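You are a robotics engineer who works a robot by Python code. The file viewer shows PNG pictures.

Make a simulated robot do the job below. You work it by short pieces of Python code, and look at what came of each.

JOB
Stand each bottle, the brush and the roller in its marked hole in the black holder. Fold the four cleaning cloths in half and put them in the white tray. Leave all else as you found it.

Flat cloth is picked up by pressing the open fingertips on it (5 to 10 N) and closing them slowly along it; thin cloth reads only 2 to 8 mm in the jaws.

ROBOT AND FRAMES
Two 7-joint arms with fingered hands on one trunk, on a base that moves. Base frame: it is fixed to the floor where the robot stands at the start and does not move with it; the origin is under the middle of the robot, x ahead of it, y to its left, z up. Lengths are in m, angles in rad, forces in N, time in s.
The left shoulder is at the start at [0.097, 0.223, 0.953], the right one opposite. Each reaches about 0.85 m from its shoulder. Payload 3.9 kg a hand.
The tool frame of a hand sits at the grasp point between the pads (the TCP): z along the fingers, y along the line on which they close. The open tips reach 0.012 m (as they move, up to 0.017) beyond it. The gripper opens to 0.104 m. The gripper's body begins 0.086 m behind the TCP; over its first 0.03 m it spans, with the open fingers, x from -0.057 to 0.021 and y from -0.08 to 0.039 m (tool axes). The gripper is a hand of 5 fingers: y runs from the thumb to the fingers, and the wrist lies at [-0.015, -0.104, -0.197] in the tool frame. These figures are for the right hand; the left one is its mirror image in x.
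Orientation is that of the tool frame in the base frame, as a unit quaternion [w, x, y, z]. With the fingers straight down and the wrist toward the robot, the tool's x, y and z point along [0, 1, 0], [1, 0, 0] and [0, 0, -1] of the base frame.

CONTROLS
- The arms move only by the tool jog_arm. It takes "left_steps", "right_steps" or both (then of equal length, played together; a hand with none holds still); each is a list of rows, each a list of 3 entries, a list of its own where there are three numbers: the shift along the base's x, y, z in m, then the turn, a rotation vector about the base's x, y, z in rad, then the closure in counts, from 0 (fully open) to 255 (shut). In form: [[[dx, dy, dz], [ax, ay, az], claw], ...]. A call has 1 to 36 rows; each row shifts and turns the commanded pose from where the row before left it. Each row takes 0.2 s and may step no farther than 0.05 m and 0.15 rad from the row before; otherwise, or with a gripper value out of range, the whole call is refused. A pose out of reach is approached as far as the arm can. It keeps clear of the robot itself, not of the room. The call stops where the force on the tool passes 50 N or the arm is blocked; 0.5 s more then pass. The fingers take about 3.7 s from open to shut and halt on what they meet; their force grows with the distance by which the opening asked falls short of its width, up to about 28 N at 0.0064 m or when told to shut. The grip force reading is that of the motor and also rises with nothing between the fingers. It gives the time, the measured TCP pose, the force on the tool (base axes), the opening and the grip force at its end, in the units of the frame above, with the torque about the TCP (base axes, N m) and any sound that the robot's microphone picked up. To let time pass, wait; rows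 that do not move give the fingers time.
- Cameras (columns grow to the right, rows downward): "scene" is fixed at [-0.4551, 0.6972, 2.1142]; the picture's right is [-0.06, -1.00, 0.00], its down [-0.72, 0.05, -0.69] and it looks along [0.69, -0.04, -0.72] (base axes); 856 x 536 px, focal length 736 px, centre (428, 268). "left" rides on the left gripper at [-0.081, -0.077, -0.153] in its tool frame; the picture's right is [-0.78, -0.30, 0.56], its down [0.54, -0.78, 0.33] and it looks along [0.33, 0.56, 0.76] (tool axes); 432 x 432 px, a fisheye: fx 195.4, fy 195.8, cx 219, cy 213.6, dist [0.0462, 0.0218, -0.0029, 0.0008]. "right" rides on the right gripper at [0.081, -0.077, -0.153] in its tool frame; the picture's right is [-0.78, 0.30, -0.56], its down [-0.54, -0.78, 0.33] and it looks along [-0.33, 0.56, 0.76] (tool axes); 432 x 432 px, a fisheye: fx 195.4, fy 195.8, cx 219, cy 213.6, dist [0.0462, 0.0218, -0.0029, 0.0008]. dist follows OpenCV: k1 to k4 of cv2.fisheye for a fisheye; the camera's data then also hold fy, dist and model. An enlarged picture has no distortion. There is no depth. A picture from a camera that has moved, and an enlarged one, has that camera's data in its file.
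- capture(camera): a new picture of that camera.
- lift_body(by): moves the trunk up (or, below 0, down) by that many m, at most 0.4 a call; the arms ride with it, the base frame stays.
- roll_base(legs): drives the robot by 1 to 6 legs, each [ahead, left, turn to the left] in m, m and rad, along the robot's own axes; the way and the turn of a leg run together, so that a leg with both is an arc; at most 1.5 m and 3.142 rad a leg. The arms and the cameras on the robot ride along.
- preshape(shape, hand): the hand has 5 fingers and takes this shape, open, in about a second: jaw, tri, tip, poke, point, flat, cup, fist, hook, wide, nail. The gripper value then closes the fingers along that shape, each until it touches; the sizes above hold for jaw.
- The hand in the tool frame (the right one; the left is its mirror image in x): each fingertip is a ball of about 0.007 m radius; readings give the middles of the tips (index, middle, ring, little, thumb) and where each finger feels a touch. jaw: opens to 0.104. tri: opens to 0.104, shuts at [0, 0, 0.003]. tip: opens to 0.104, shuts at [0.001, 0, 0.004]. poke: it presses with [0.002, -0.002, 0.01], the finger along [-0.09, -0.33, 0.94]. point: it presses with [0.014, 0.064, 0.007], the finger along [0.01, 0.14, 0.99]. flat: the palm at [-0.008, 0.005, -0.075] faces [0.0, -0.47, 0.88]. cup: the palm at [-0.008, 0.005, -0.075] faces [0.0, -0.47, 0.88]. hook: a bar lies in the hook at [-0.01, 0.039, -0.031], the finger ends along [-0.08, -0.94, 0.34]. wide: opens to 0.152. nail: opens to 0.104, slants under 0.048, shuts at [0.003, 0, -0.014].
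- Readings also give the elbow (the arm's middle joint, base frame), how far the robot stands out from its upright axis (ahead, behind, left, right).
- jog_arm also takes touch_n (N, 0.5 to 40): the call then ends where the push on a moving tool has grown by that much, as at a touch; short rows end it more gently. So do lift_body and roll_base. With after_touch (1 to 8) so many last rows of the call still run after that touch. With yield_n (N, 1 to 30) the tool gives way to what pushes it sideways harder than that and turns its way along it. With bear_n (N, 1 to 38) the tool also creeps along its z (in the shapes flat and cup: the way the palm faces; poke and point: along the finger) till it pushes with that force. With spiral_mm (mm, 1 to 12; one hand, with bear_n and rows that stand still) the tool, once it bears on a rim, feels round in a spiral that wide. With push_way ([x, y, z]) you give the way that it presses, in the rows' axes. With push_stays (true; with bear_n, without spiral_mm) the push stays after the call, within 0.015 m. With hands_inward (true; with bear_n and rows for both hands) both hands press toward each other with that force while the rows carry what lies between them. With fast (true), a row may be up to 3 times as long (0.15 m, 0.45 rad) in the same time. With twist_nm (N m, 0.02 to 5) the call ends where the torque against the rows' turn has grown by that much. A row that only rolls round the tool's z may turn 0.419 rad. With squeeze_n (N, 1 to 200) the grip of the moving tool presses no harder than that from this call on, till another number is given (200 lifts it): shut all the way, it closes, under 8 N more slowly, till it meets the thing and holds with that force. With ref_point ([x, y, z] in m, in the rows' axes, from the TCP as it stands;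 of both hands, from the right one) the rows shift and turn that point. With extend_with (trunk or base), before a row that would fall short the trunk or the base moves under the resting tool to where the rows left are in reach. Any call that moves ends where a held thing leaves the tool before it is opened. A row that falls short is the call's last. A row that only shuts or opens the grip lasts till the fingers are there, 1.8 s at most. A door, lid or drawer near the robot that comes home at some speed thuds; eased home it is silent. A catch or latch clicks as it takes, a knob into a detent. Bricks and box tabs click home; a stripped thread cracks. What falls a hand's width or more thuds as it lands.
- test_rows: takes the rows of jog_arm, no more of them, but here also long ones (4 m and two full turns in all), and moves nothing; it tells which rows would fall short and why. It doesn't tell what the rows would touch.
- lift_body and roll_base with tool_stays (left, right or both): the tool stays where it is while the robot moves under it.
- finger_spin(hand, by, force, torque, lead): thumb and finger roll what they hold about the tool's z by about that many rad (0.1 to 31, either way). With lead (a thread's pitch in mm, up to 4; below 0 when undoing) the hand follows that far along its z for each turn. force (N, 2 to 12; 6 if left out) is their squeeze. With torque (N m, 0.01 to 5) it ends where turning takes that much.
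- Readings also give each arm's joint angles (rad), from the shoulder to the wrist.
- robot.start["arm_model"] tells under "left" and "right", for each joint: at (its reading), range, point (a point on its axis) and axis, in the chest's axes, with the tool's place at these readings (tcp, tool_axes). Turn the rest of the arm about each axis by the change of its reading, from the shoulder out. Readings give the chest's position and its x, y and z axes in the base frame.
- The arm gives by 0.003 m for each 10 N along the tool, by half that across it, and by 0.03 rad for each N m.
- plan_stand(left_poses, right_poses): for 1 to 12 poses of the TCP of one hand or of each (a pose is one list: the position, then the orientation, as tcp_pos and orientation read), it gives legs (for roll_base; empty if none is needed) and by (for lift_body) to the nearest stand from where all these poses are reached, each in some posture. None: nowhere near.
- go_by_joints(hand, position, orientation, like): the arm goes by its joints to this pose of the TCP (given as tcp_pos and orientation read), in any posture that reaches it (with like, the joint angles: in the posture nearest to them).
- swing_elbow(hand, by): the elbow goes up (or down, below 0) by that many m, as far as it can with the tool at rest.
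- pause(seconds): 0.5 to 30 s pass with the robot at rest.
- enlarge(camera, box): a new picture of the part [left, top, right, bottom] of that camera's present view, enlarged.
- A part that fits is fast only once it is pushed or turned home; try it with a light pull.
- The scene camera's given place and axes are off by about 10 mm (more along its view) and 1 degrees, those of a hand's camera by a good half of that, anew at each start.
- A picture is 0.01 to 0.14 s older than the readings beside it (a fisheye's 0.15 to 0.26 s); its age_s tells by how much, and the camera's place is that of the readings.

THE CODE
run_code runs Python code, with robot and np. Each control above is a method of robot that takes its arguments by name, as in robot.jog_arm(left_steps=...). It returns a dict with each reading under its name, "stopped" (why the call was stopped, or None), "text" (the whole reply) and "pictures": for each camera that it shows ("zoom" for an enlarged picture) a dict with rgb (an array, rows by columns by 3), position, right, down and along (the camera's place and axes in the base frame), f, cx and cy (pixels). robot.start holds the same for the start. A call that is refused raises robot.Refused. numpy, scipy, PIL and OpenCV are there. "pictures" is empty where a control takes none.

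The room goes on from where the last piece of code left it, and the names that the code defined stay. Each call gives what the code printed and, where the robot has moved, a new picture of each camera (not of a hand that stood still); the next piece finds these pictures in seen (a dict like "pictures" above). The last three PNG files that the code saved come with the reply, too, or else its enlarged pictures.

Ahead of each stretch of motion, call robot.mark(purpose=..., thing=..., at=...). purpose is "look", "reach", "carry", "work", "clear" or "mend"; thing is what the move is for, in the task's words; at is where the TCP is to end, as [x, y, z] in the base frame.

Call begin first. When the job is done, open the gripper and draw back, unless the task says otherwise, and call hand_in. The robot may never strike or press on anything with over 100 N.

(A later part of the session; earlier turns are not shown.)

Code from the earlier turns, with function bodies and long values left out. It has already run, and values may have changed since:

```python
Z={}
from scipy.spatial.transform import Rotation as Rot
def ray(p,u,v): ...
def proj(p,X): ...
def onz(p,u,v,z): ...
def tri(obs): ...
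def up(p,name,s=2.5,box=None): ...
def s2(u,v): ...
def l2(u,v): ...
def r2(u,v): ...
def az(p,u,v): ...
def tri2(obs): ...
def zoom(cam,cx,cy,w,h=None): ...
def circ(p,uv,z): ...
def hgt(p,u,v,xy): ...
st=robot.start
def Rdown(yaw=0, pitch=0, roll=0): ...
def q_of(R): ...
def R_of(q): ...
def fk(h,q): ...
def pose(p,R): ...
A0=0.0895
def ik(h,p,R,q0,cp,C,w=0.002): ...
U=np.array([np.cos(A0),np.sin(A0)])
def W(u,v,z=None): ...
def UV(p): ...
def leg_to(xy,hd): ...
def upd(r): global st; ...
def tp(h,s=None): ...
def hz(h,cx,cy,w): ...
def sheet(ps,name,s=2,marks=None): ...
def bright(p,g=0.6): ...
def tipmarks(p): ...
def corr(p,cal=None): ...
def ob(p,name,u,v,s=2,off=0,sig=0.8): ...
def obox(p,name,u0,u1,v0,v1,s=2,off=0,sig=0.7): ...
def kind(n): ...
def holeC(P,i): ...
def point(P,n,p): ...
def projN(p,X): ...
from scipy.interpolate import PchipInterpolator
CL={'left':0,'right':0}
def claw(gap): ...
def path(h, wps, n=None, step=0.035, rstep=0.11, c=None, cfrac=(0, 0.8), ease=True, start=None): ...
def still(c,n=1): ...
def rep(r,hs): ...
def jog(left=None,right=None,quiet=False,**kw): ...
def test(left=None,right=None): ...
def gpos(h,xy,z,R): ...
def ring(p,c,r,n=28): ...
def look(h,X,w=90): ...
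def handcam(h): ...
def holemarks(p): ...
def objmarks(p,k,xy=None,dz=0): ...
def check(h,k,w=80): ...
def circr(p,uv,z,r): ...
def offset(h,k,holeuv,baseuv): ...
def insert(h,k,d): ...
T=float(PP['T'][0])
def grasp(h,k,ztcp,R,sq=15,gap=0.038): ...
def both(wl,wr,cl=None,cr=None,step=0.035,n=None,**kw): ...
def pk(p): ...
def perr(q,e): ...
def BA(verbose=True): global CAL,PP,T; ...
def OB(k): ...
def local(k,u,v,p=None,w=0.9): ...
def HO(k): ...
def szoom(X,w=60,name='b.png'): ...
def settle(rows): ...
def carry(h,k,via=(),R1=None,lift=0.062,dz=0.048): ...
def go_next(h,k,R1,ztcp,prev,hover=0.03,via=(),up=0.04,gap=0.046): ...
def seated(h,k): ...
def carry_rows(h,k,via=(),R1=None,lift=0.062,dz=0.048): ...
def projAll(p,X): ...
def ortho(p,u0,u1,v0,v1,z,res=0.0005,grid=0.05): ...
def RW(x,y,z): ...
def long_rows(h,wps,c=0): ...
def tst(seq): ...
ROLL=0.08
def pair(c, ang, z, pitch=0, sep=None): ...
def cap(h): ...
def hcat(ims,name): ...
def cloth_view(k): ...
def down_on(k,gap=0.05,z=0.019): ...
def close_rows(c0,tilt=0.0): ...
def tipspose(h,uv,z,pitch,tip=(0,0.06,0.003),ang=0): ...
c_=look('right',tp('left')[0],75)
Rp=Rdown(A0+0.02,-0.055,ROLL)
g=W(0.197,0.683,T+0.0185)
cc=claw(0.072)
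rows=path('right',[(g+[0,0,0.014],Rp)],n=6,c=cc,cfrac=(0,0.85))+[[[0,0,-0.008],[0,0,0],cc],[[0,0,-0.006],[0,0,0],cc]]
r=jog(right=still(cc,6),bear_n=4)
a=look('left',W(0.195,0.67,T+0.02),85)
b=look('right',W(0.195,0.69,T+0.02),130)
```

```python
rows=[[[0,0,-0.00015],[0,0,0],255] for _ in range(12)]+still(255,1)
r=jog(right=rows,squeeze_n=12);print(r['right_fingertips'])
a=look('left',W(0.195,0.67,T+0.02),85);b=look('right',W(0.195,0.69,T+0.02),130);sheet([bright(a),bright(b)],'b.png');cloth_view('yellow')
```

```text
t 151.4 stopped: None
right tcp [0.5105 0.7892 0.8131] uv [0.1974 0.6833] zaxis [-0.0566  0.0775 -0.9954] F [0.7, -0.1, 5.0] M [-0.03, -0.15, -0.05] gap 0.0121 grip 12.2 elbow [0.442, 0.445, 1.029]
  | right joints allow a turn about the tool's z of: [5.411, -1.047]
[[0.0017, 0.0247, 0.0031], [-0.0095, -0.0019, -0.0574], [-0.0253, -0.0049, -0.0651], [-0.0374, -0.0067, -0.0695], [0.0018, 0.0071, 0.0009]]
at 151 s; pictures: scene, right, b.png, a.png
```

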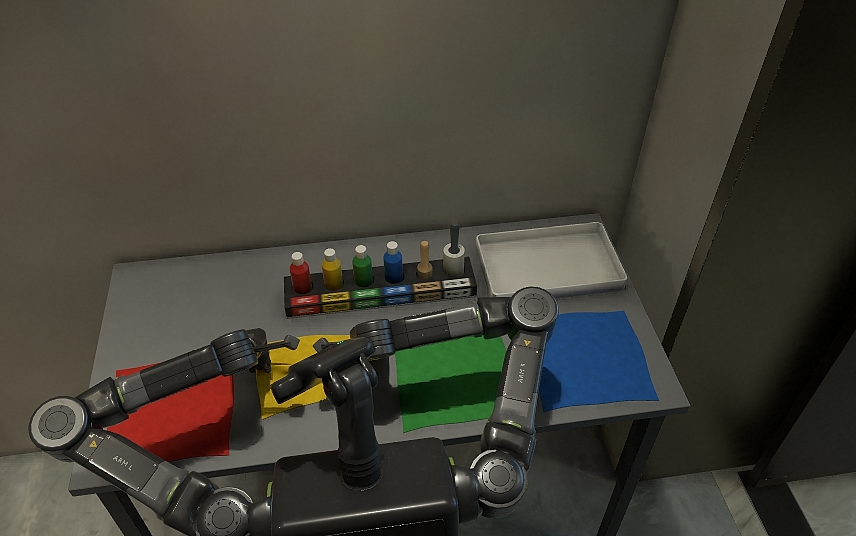

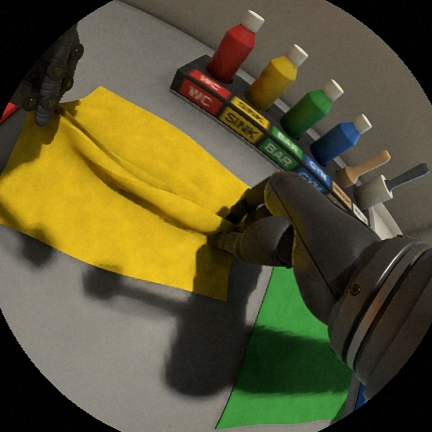

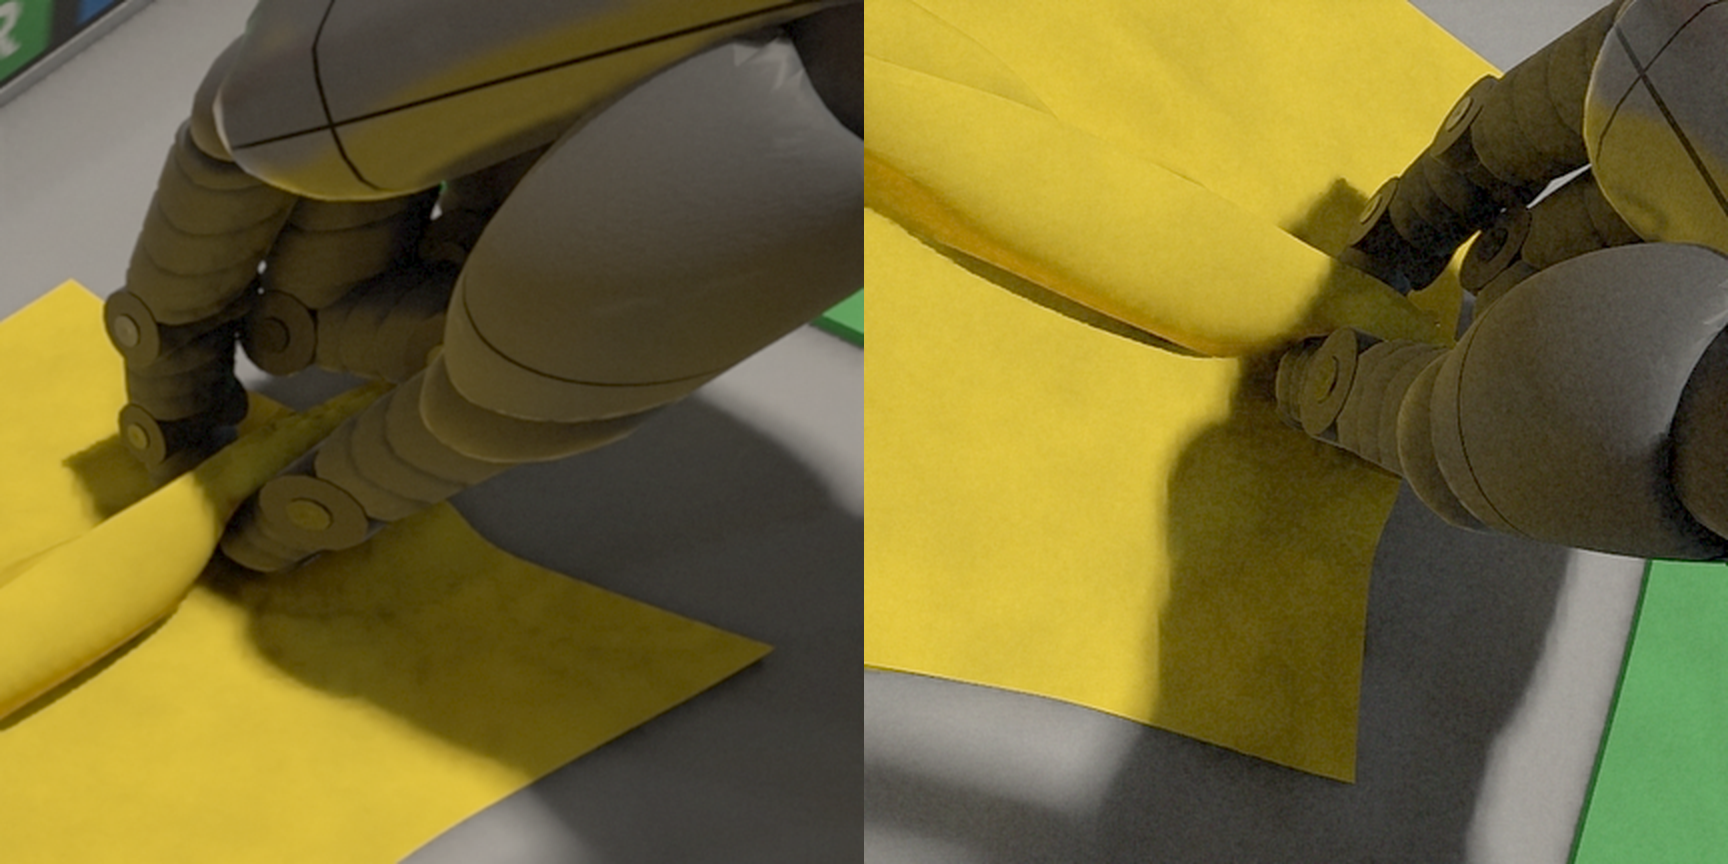

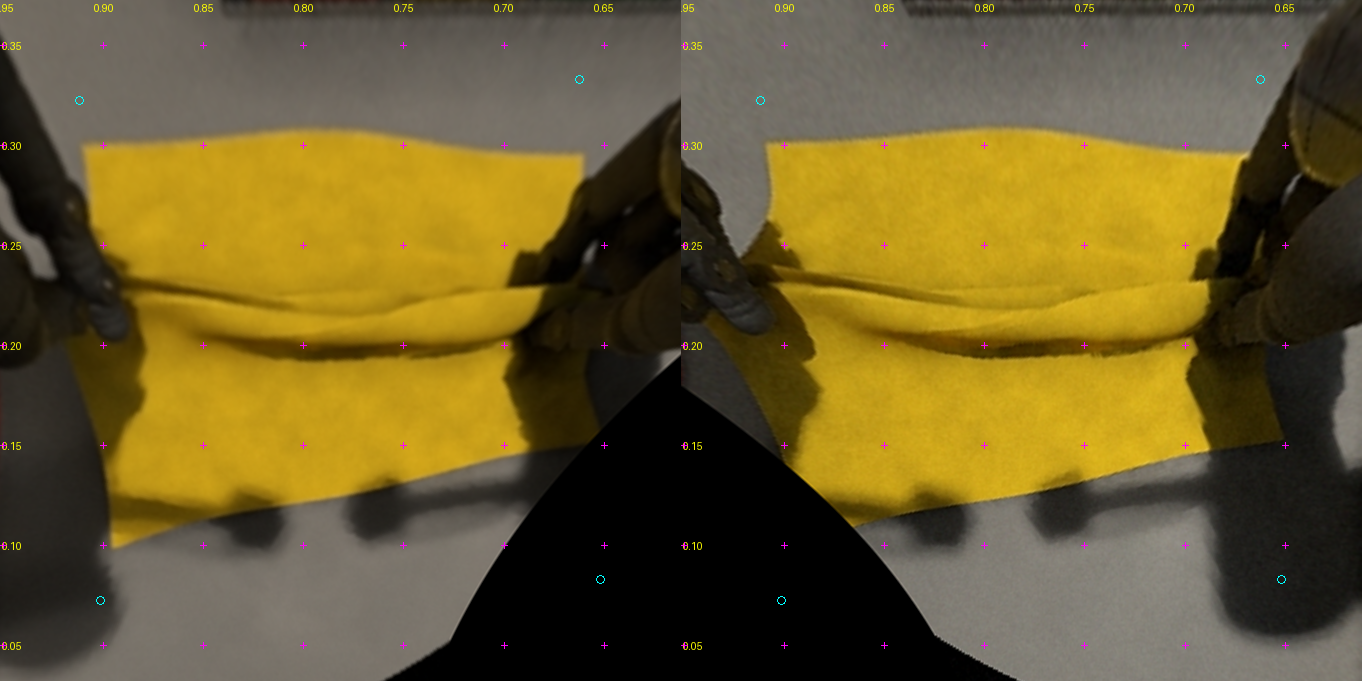

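```python
robot.mark(purpose='work',thing='yellow cloth',at=list(W(0.2,0.782,T+0.15)))
pl,Rl_=tp('left');pr,Rr_=tp('right')
zr=np.array([0.004,0.007,0.010,0.012,0.014,0.016,0.018,0.018,0.018,0.014,0.008]);zl=np.array([0,0,0.002,0.004,0.008,0.014,0.018,0.018,0.018,0.014,0.008])
a=[[[0,0,float(z)],[0,0,0],255] for z in zl];b=[[[0,0,float(z)],[0,0,0],255] for z in zr]
r=jog(a+still(255,2),b+still(255,2));print(r['left_fingertips'],r['right_fingertips'])
m=(tp('left')[0]+tp('right')[0])/2-[0,0,0.04]
a=look('left',m,220);b=look('right',m,220);sheet([bright(a),bright(b)],'b.png')
```

```text
t 154.1 stopped: None
left tcp [0.4938 0.9868 0.9486] uv [0.1984 0.8816] zaxis [ 0.0235 -0.0763 -0.9968] F [0.3, 0.3, -0.4] M [-0.05, 0.01, -0.03] gap 0.0072 grip 28.1 elbow [0.252, 1.262, 1.058]
right tcp [0.51   0.7892 0.95  ] uv [0.1969 0.6833] zaxis [-0.0607  0.0759 -0.9953] F [-0.4, 0.4, 0.3] M [-0.05, -0.02, -0.05] gap 0.0116 grip 12.4 elbow [0.421, 0.45, 1.091]
  | left joints allow a turn about the tool's z of: [3.665, -2.443]
  | right joints allow a turn about the tool's z of: [2.094, -1.047]
[[-0.0051, -0.0078, -0.0002], [0.0104, 0.0173, 0.0018], [0.0278, 0.0011, 0.0014], [0.043, 0.0025, -0.0125], [0.0039, 0.003, -0.0046]] [[0.0009, 0.0241, 0.0028], [-0.0095, -0.0019, -0.0574], [-0.0253, -0.0049, -0.0651], [-0.0374, -0.0067, -0.0695], [0.0018, 0.0071, 0.0009]]
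at 154 s; pictures: scene, right, left, b.png
```

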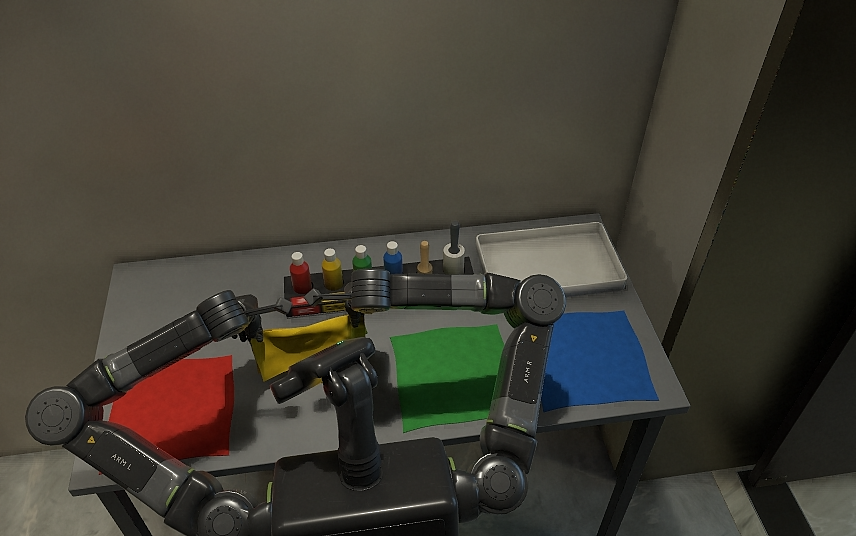

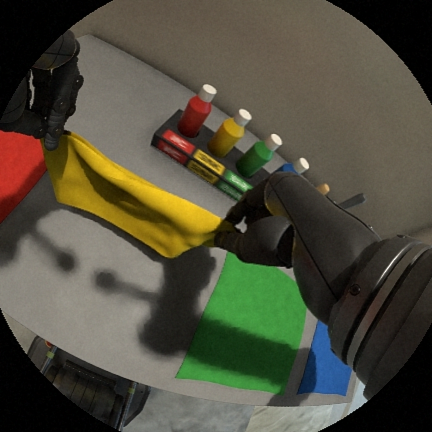

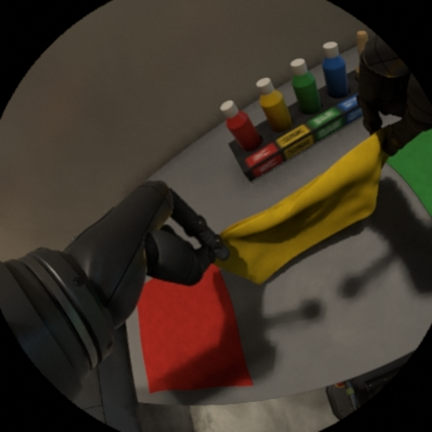

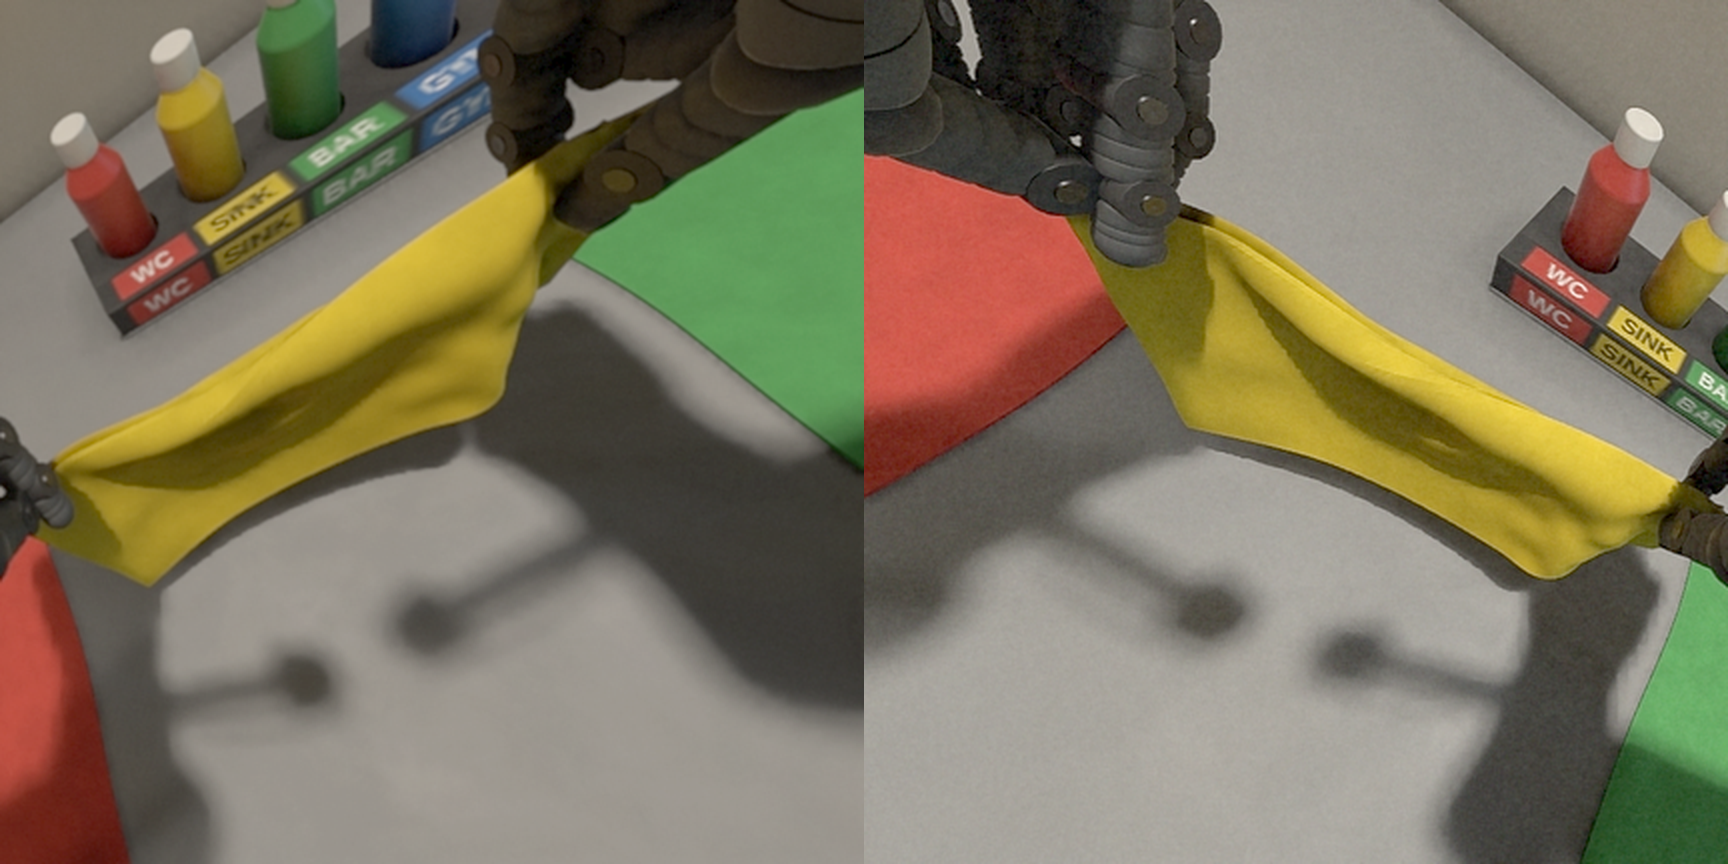

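```python
print(st['t'],CL)
qa,qb=corr(a),corr(b)
for n,(u1,v1),(u2,v2) in [('NL',(150,585),(324,428)),('NR',(495,405),(686,578)),('pinchL',(58,465),(330,215)),('pinchR',(545,195),(815,500))]:
    X,e=tri([(qa,u1/2,v1/2),(qb,u2/2,v2/2)]);print(n,UV(X)-[0,0,T],e)
robot.mark(purpose='carry',thing='yellow cloth',at=list(W(0.41,0.296,T+0.02)))
r=upd(robot.roll_base(legs=[leg_to(W(-0.293,0.33),A0)]));rep(r,['left','right']);print(r['robot x, y, heading'],UV(r['robot x, y, heading'][:2]))
```

```text
154.1 {'left': 255, 'right': 255}
NL [0.1754 0.8858 0.0329] [0.0003, 0.0003]
NR [0.1844 0.7069 0.0631] [0.0006, 0.0006]
pinchL [0.2063 0.8681 0.1565] [0.0007, 0.0007]
pinchR [0.2175 0.687  0.1444] [0.0018, 0.0018]
t 157.1 stopped: None
left tcp [0.5272 0.6251 0.948 ] uv [0.1993 0.5184] zaxis [ 0.025  -0.0776 -0.9967] F [0.1, 0.6, -0.1] M [-0.09, 0.01, -0.04] gap 0.0072 grip 27.8 elbow [0.285, 0.899, 1.058]
right tcp [0.5431 0.4277 0.9496] uv [0.1975 0.3203] zaxis [-0.0607  0.0759 -0.9953] F [-0.3, 0.5, 0.4] M [-0.07, -0.01, -0.05] gap 0.0116 grip 12.3 elbow [0.454, 0.087, 1.091]
[0.0534, 0.3992, 0.09] [-0.2928  0.3357]
at 157 s; pictures: scene, right, left
```

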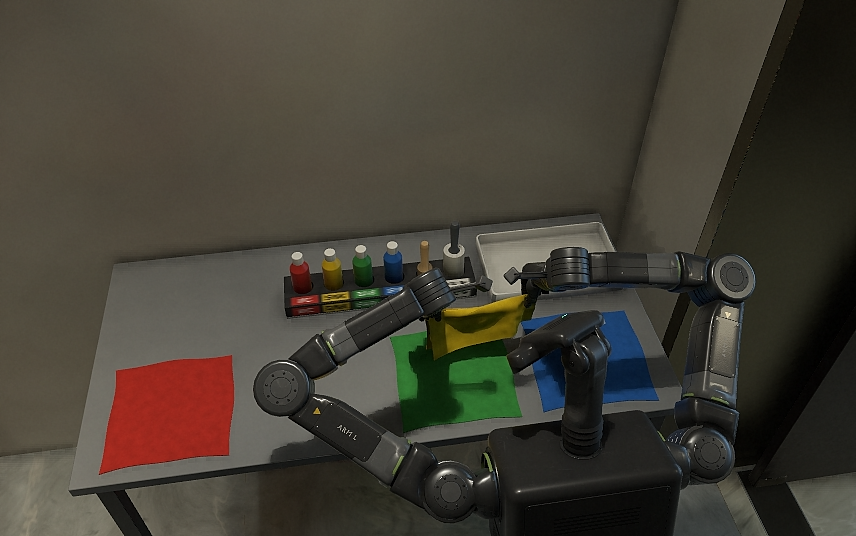

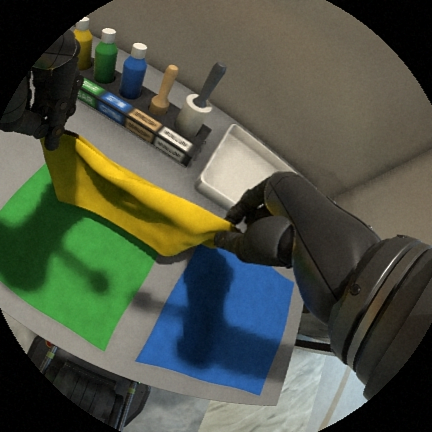

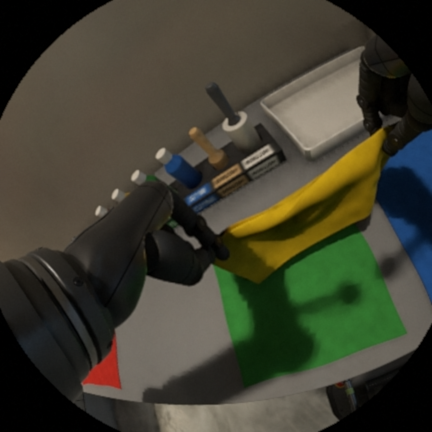

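```python
print(st['t'])
VC=0.196
def pw(u,v,z,pitch,dzr=0,ang=0,sep=None):
    l,r_=pair((u,v),ang,T+z,pitch,sep);return l,(r_[0]+[0,0,dzr],r_[1])
seq=[pw(0.245,0.29,0.172,0.05,0),pw(0.36,VC+0.005,0.178,0.2,-0.008),pw(0.47,VC,0.165,0.33,-0.015),pw(0.505,VC,0.128,0.36,-0.018)]
a,b=both([s[0] for s in seq],[s[1] for s in seq],step=0.024)
print(len(a))
robot.mark(purpose='carry',thing='yellow cloth',at=list(W(0.395,0.296,T+0.022)))
if test(a,b):
    r=jog(a+still(255,2),b+still(255,2))
    m=(tp('left')[0]+tp('right')[0])/2-[0,0,0.06]
    za=look('left',m,220);zb=look('right',m,220);sheet([bright(za),bright(zb)],'b.png');szoom(W(0.45,0.2,T+0.05),200,'c.png')
```

```text
157.1
21
t 162.9 stopped: None
left tcp [0.8517 0.4301 0.9271] uv [0.5051 0.2951] zaxis [ 0.3538 -0.0499 -0.934 ] F [0.4, 0.1, -0.4] M [-0.02, 0.02, -0.02] gap 0.007 grip 27.9 elbow [0.449, 0.641, 1.04]
right tcp [0.8696 0.2302 0.909 ] uv [0.5051 0.0944] zaxis [ 0.3393  0.1133 -0.9338] F [-0.2, 0.6, 0.3] M [-0.08, 0.03, -0.07] gap 0.0111 grip 11.8 elbow [0.456, 0.022, 0.992]
  | left joints allow a turn about the tool's z of: [1.047, -0.524]
  | right joints allow a turn about the tool's z of: [1.396, -0.175]
at 164 s; pictures: scene, right, left, b.png, c.png
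```

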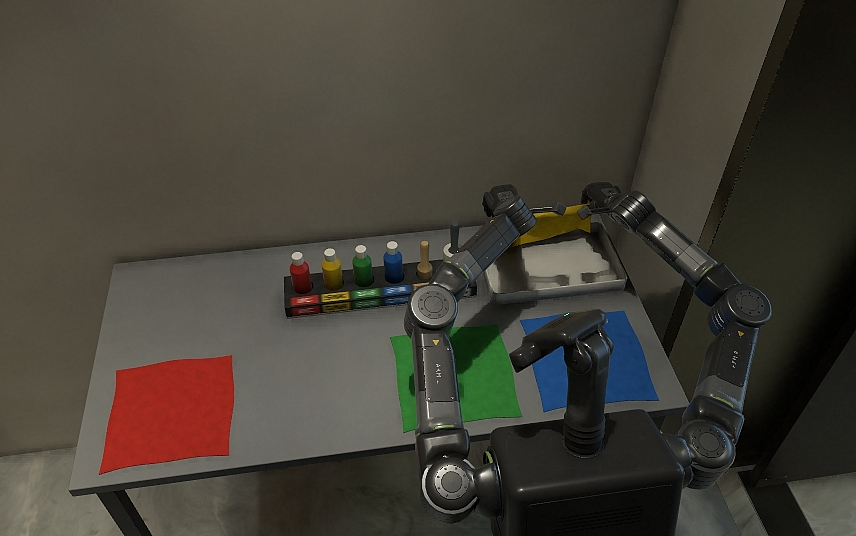

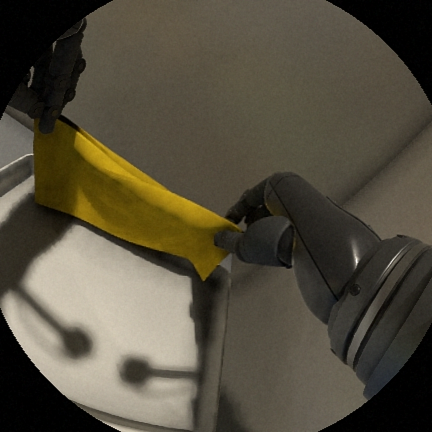

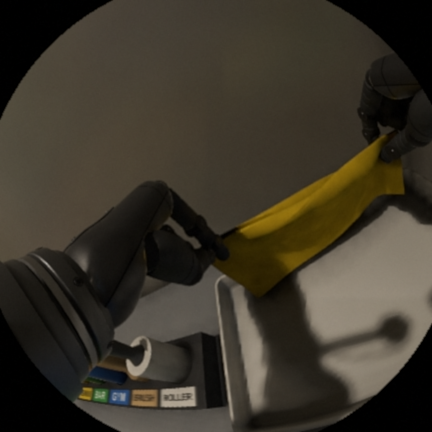

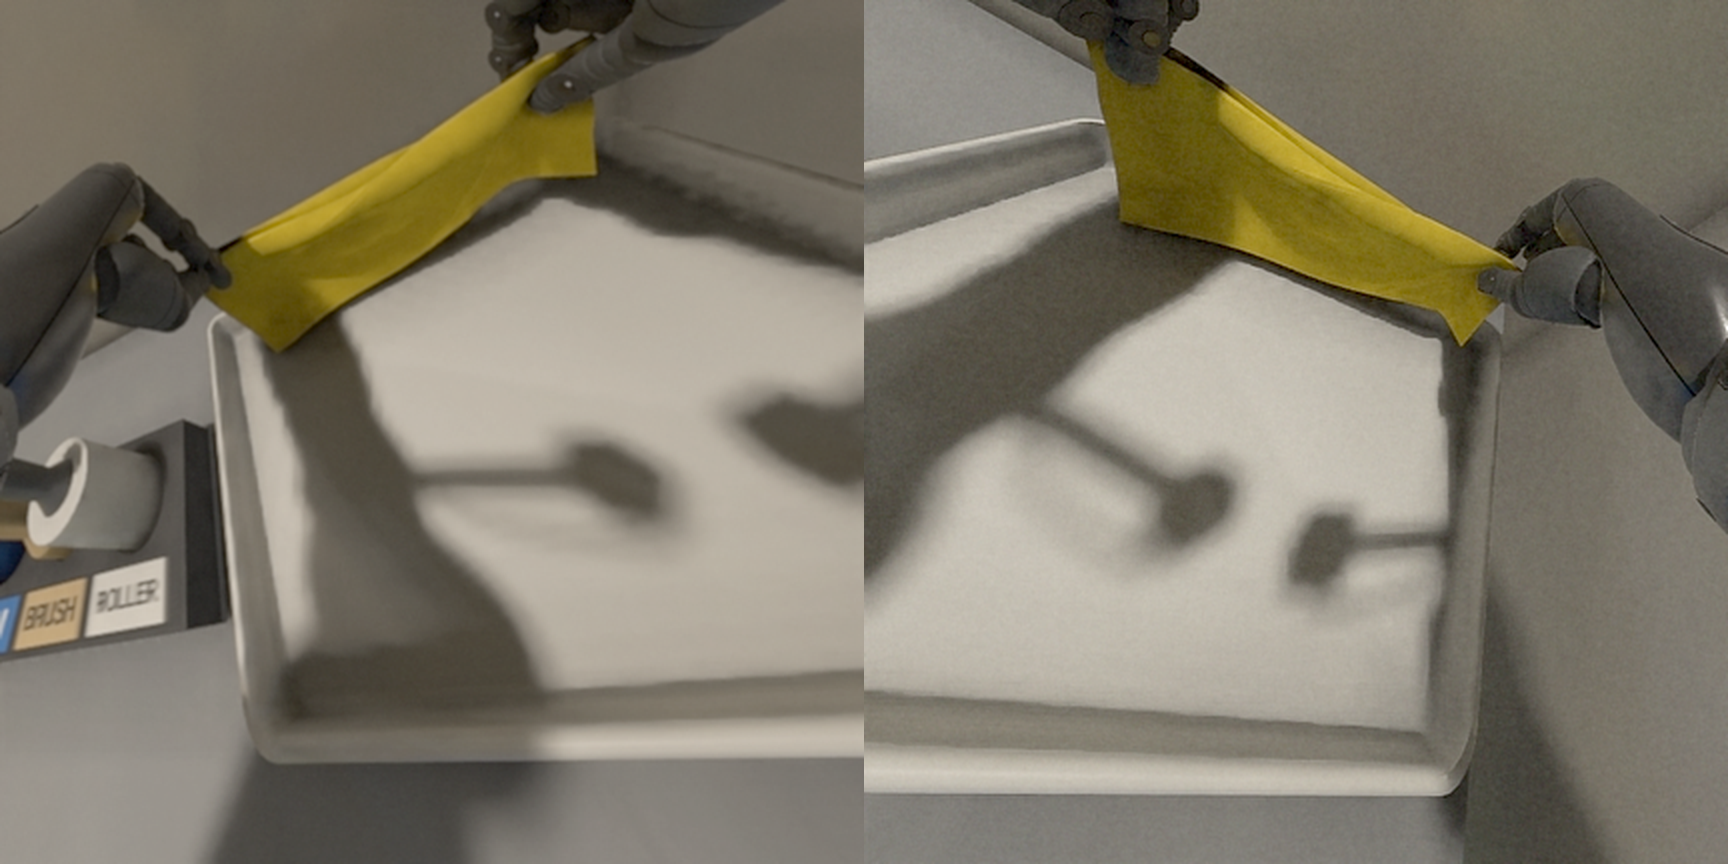

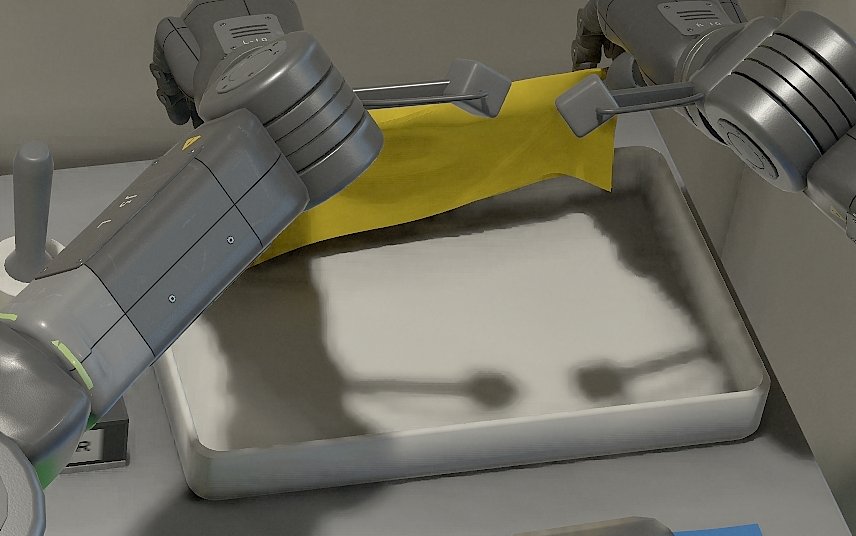

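```python
def tri2h(pts):
    qa,qb=corr(za),corr(zb)
    for n,(u1,v1),(u2,v2) in pts:
        X,e=tri([(qa,u1/2,v1/2),(qb,(u2-864)/2,v2/2)]);print(n,UV(X)-[0,0,T],e)
tri2h([('NL',(279,352),(1121,222)),('NR',(596,176),(1463,346)),('mR',(535,178),(1440,312))])
print(UV(tri([(corr(za),596/2,176/2),(corr(Z['sz']),611,191)])[0])-[0,0,T])
```

```text
NL [0.5026 0.3101 0.0073] [0.0012, 0.0012]
NR [0.513  0.0679 0.0314] [0.0011, 0.0011]
mR [0.5075 0.1068 0.0641] [0.0007, 0.0007]
[0.5081 0.0725 0.0383]
at 164 s; pictures: none, as the robot has not moved
```

```python
def hp(h,u,z,pitch,dv=0):
    s=1 if h=='left' else -1
    return W(u,VC+s*0.1+dv,T+z),Rdown(A0,pitch,-s*ROLL)
wl=[hp('left',0.518,0.127,0.38),hp('left',0.505,0.116,0.36),hp('left',0.47,0.088,0.28),hp('left',0.43,0.052,0.16),hp('left',0.392,0.024,0.05)]
wr=[hp('right',0.514,0.088,0.38),hp('right',0.502,0.074,0.36),hp('right',0.478,0.057,0.28),hp('right',0.448,0.037,0.16),hp('right',0.42,0.023,0.05)]
def sync(wl,wr,ns,cl=None,cr=None):
    out=[]
    for h,w,c in (('left',wl,cl),('right',wr,cr)):
        p0,R0_=tp(h);X=np.array([np.r_[p0,0,0,0]]+[np.r_[p,Rot.from_matrix(R@R0_.T).as_rotvec()] for p,R in w])
        s=np.r_[0,np.cumsum(ns)];Y=PchipInterpolator(s,X)(np.arange(s[-1]+1))
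        cs=np.interp(np.arange(1,s[-1]+1),s,[CL[h]]+list(c if c is not None else [CL[h]]*len(w)))
        out.append([[[float(x) for x in Y[i+1,:3]-Y[i,:3]],[float(x) for x in (Rot.from_rotvec(Y[i+1,3:])*Rot.from_rotvec(Y[i,3:]).inv()).as_rotvec()],int(round(cs[i]))] for i in range(s[-1])])
    return out
a,b=sync(wl,wr,[3,2,4,5,5])
robot.mark(purpose='carry',thing='yellow cloth',at=list(wl[-1][0]))
def tray_view(z=0.006):
    hcat([ortho(cap(h),0.31,0.57,0.0,0.39,T+z,res=0.0005)[0] for h in ['left','right']],'a.png')
if test(a,b):
    r=jog(a+still(255,2),b+still(255,2))
    m=(tp('left')[0]+tp('right')[0])/2+np.r_[0.03*U,0]
    za=look('left',m,230);zb=look('right',m,230);sheet([bright(za),bright(zb)],'b.png');szoom(W(0.45,0.2,T+0.03),200,'c.png');tray_view()
```

```text
t 168.4 stopped: None
left tcp [0.738  0.4211 0.8226] uv [0.3911 0.2963] zaxis [ 0.0613 -0.0721 -0.9955] F [0.2, -0.2, 0.0] M [0.02, 0.02, 0.01] gap 0.0069 grip 27.8 elbow [0.447, 0.692, 1.019]
right tcp [0.7843 0.2246 0.8224] uv [0.4196 0.0965] zaxis [ 0.0461  0.0798 -0.9957] F [-0.2, 0.7, 0.7] M [-0.11, 0.02, -0.07] gap 0.0108 grip 11.6 elbow [0.438, -0.008, 0.978]
  | left joints allow a turn about the tool's z of: [1.745, -1.047]
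  | right joints allow a turn about the tool's z of: [1.745, -0.349]
at 169 s; pictures: scene, right, left, b.png, c.png, a.png
```

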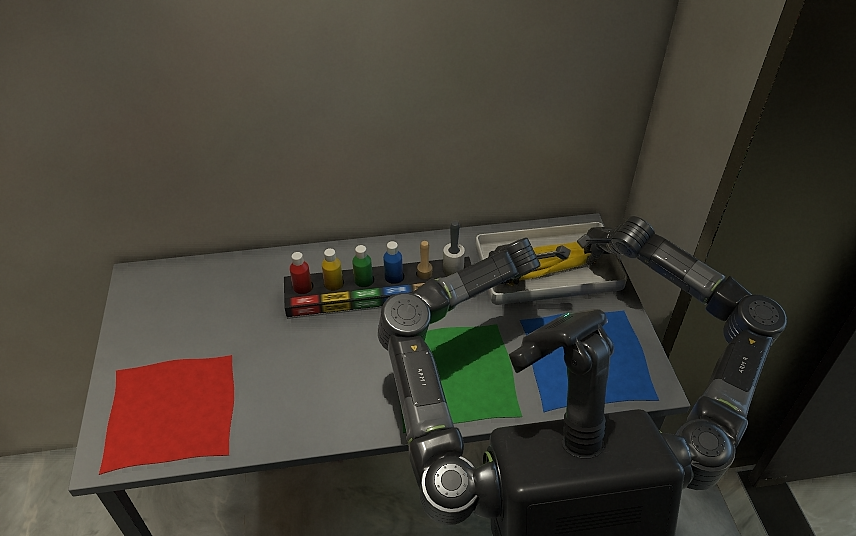

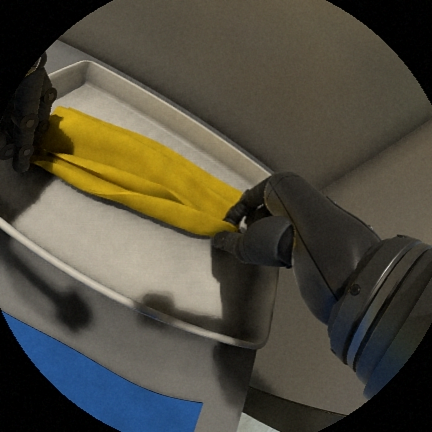

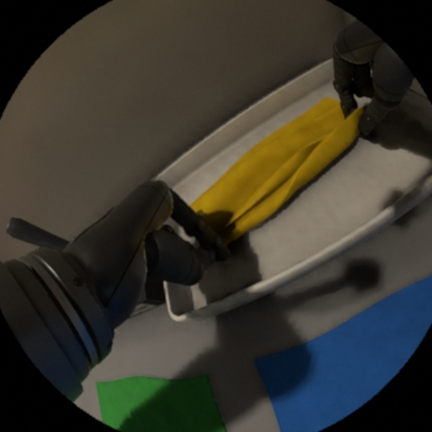

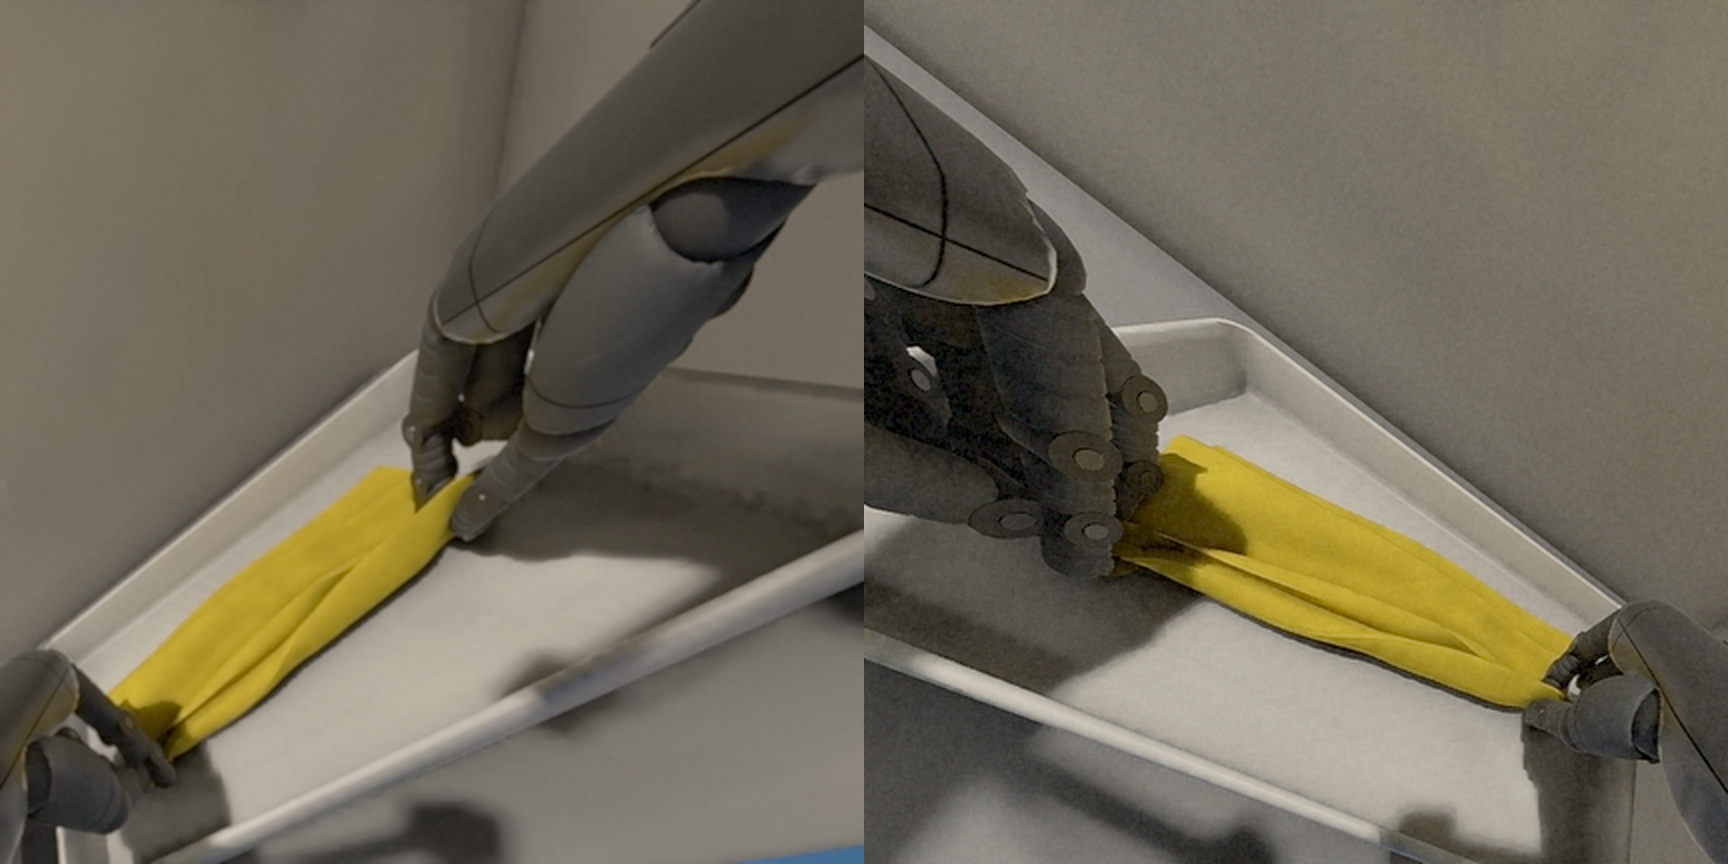

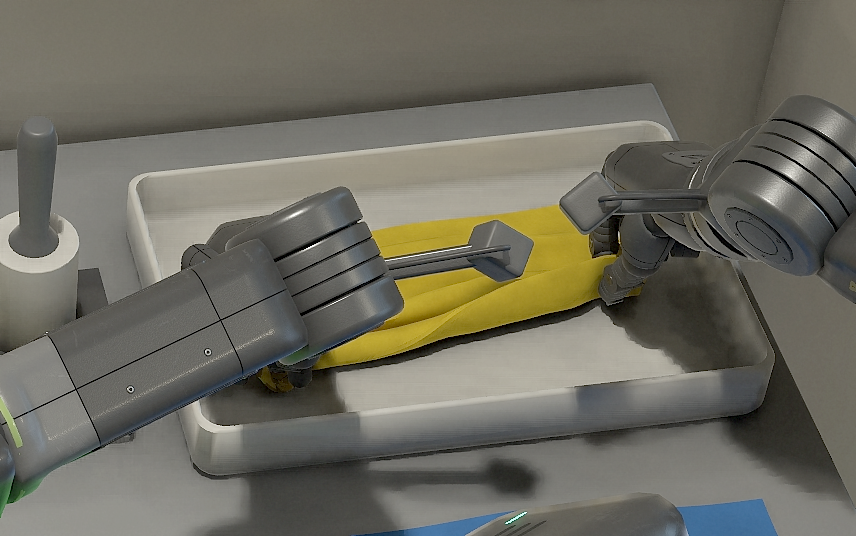

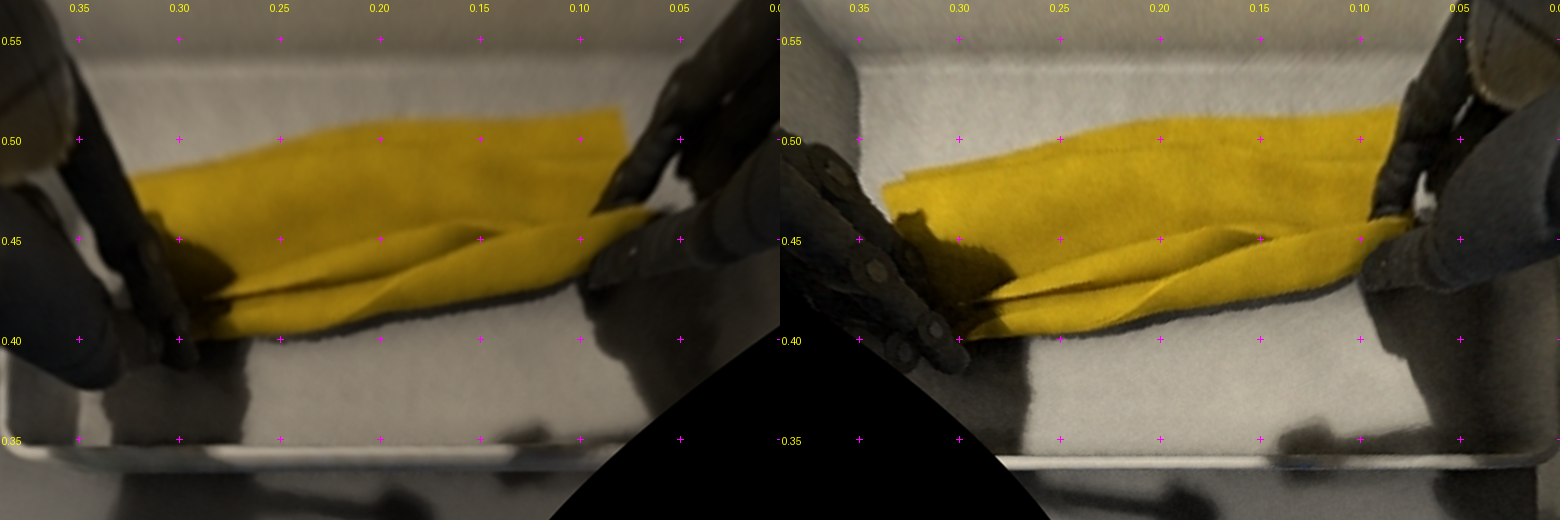

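```python
robot.mark(purpose='clear',thing='yellow cloth',at=list(hp('left',0.36,0.10,0)[0]))
co=claw(0.026)
jog(still(co,1),still(co,1),quiet=True)
wl=[hp('left',0.385,0.032,0.02),hp('left',0.372,0.055,0.0),hp('left',0.365,0.10,0.0)]
wr=[hp('right',0.398,0.021,0.02),hp('right',0.376,0.034,0.0),hp('right',0.365,0.10,0.0)]
a,b=sync(wl,wr,[3,3,4])
if test(a,b):
    r=jog(a+still(co,2),b+still(co,2));print(r['left_fingertips'],r['right_fingertips'])
    m=W(0.44,VC,T+0.01)
    za=look('left',m,200);zb=look('right',m,200);sheet([bright(za),bright(zb)],'b.png');szoom(W(0.45,0.2,T+0.03),200,'c.png');tray_view()
```

```text
t 172.9 stopped: None
left tcp [0.7122 0.4182 0.8987] uv [0.3651 0.2958] zaxis [ 0.0035 -0.0791 -0.9969] F [-0.1, 0.0, 0.1] M [0.01, 0.0, 0.0] gap 0.0269 grip 0.1 elbow [0.437, 0.692, 1.058]
right tcp [0.7302 0.2194 0.8991] uv [0.3653 0.0961] zaxis [-0.0037  0.0847 -0.9964] F [0.1, 0.3, 0.2] M [-0.03, 0.03, -0.05] gap 0.026 grip 0.1 elbow [0.419, -0.026, 1.008]
  | left joints allow a turn about the tool's z of: [1.745, -1.047]
  | right joints allow a turn about the tool's z of: [2.094, -0.349]
[[-0.006, 0.02, 0.0041], [0.011, 0.0198, 0.0043], [0.0286, 0.0201, 0.0011], [0.043, 0.0232, -0.0135], [0.0001, -0.0209, 0.0029]] [[0.0002, 0.0202, 0.0037], [-0.0093, -0.0038, -0.0481], [-0.0256, -0.0065, -0.055], [-0.0359, -0.0074, -0.0621], [-0.0005, -0.0202, 0.0022]]
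at 173 s; pictures: scene, right, left, b.png, c.png, a.png
```

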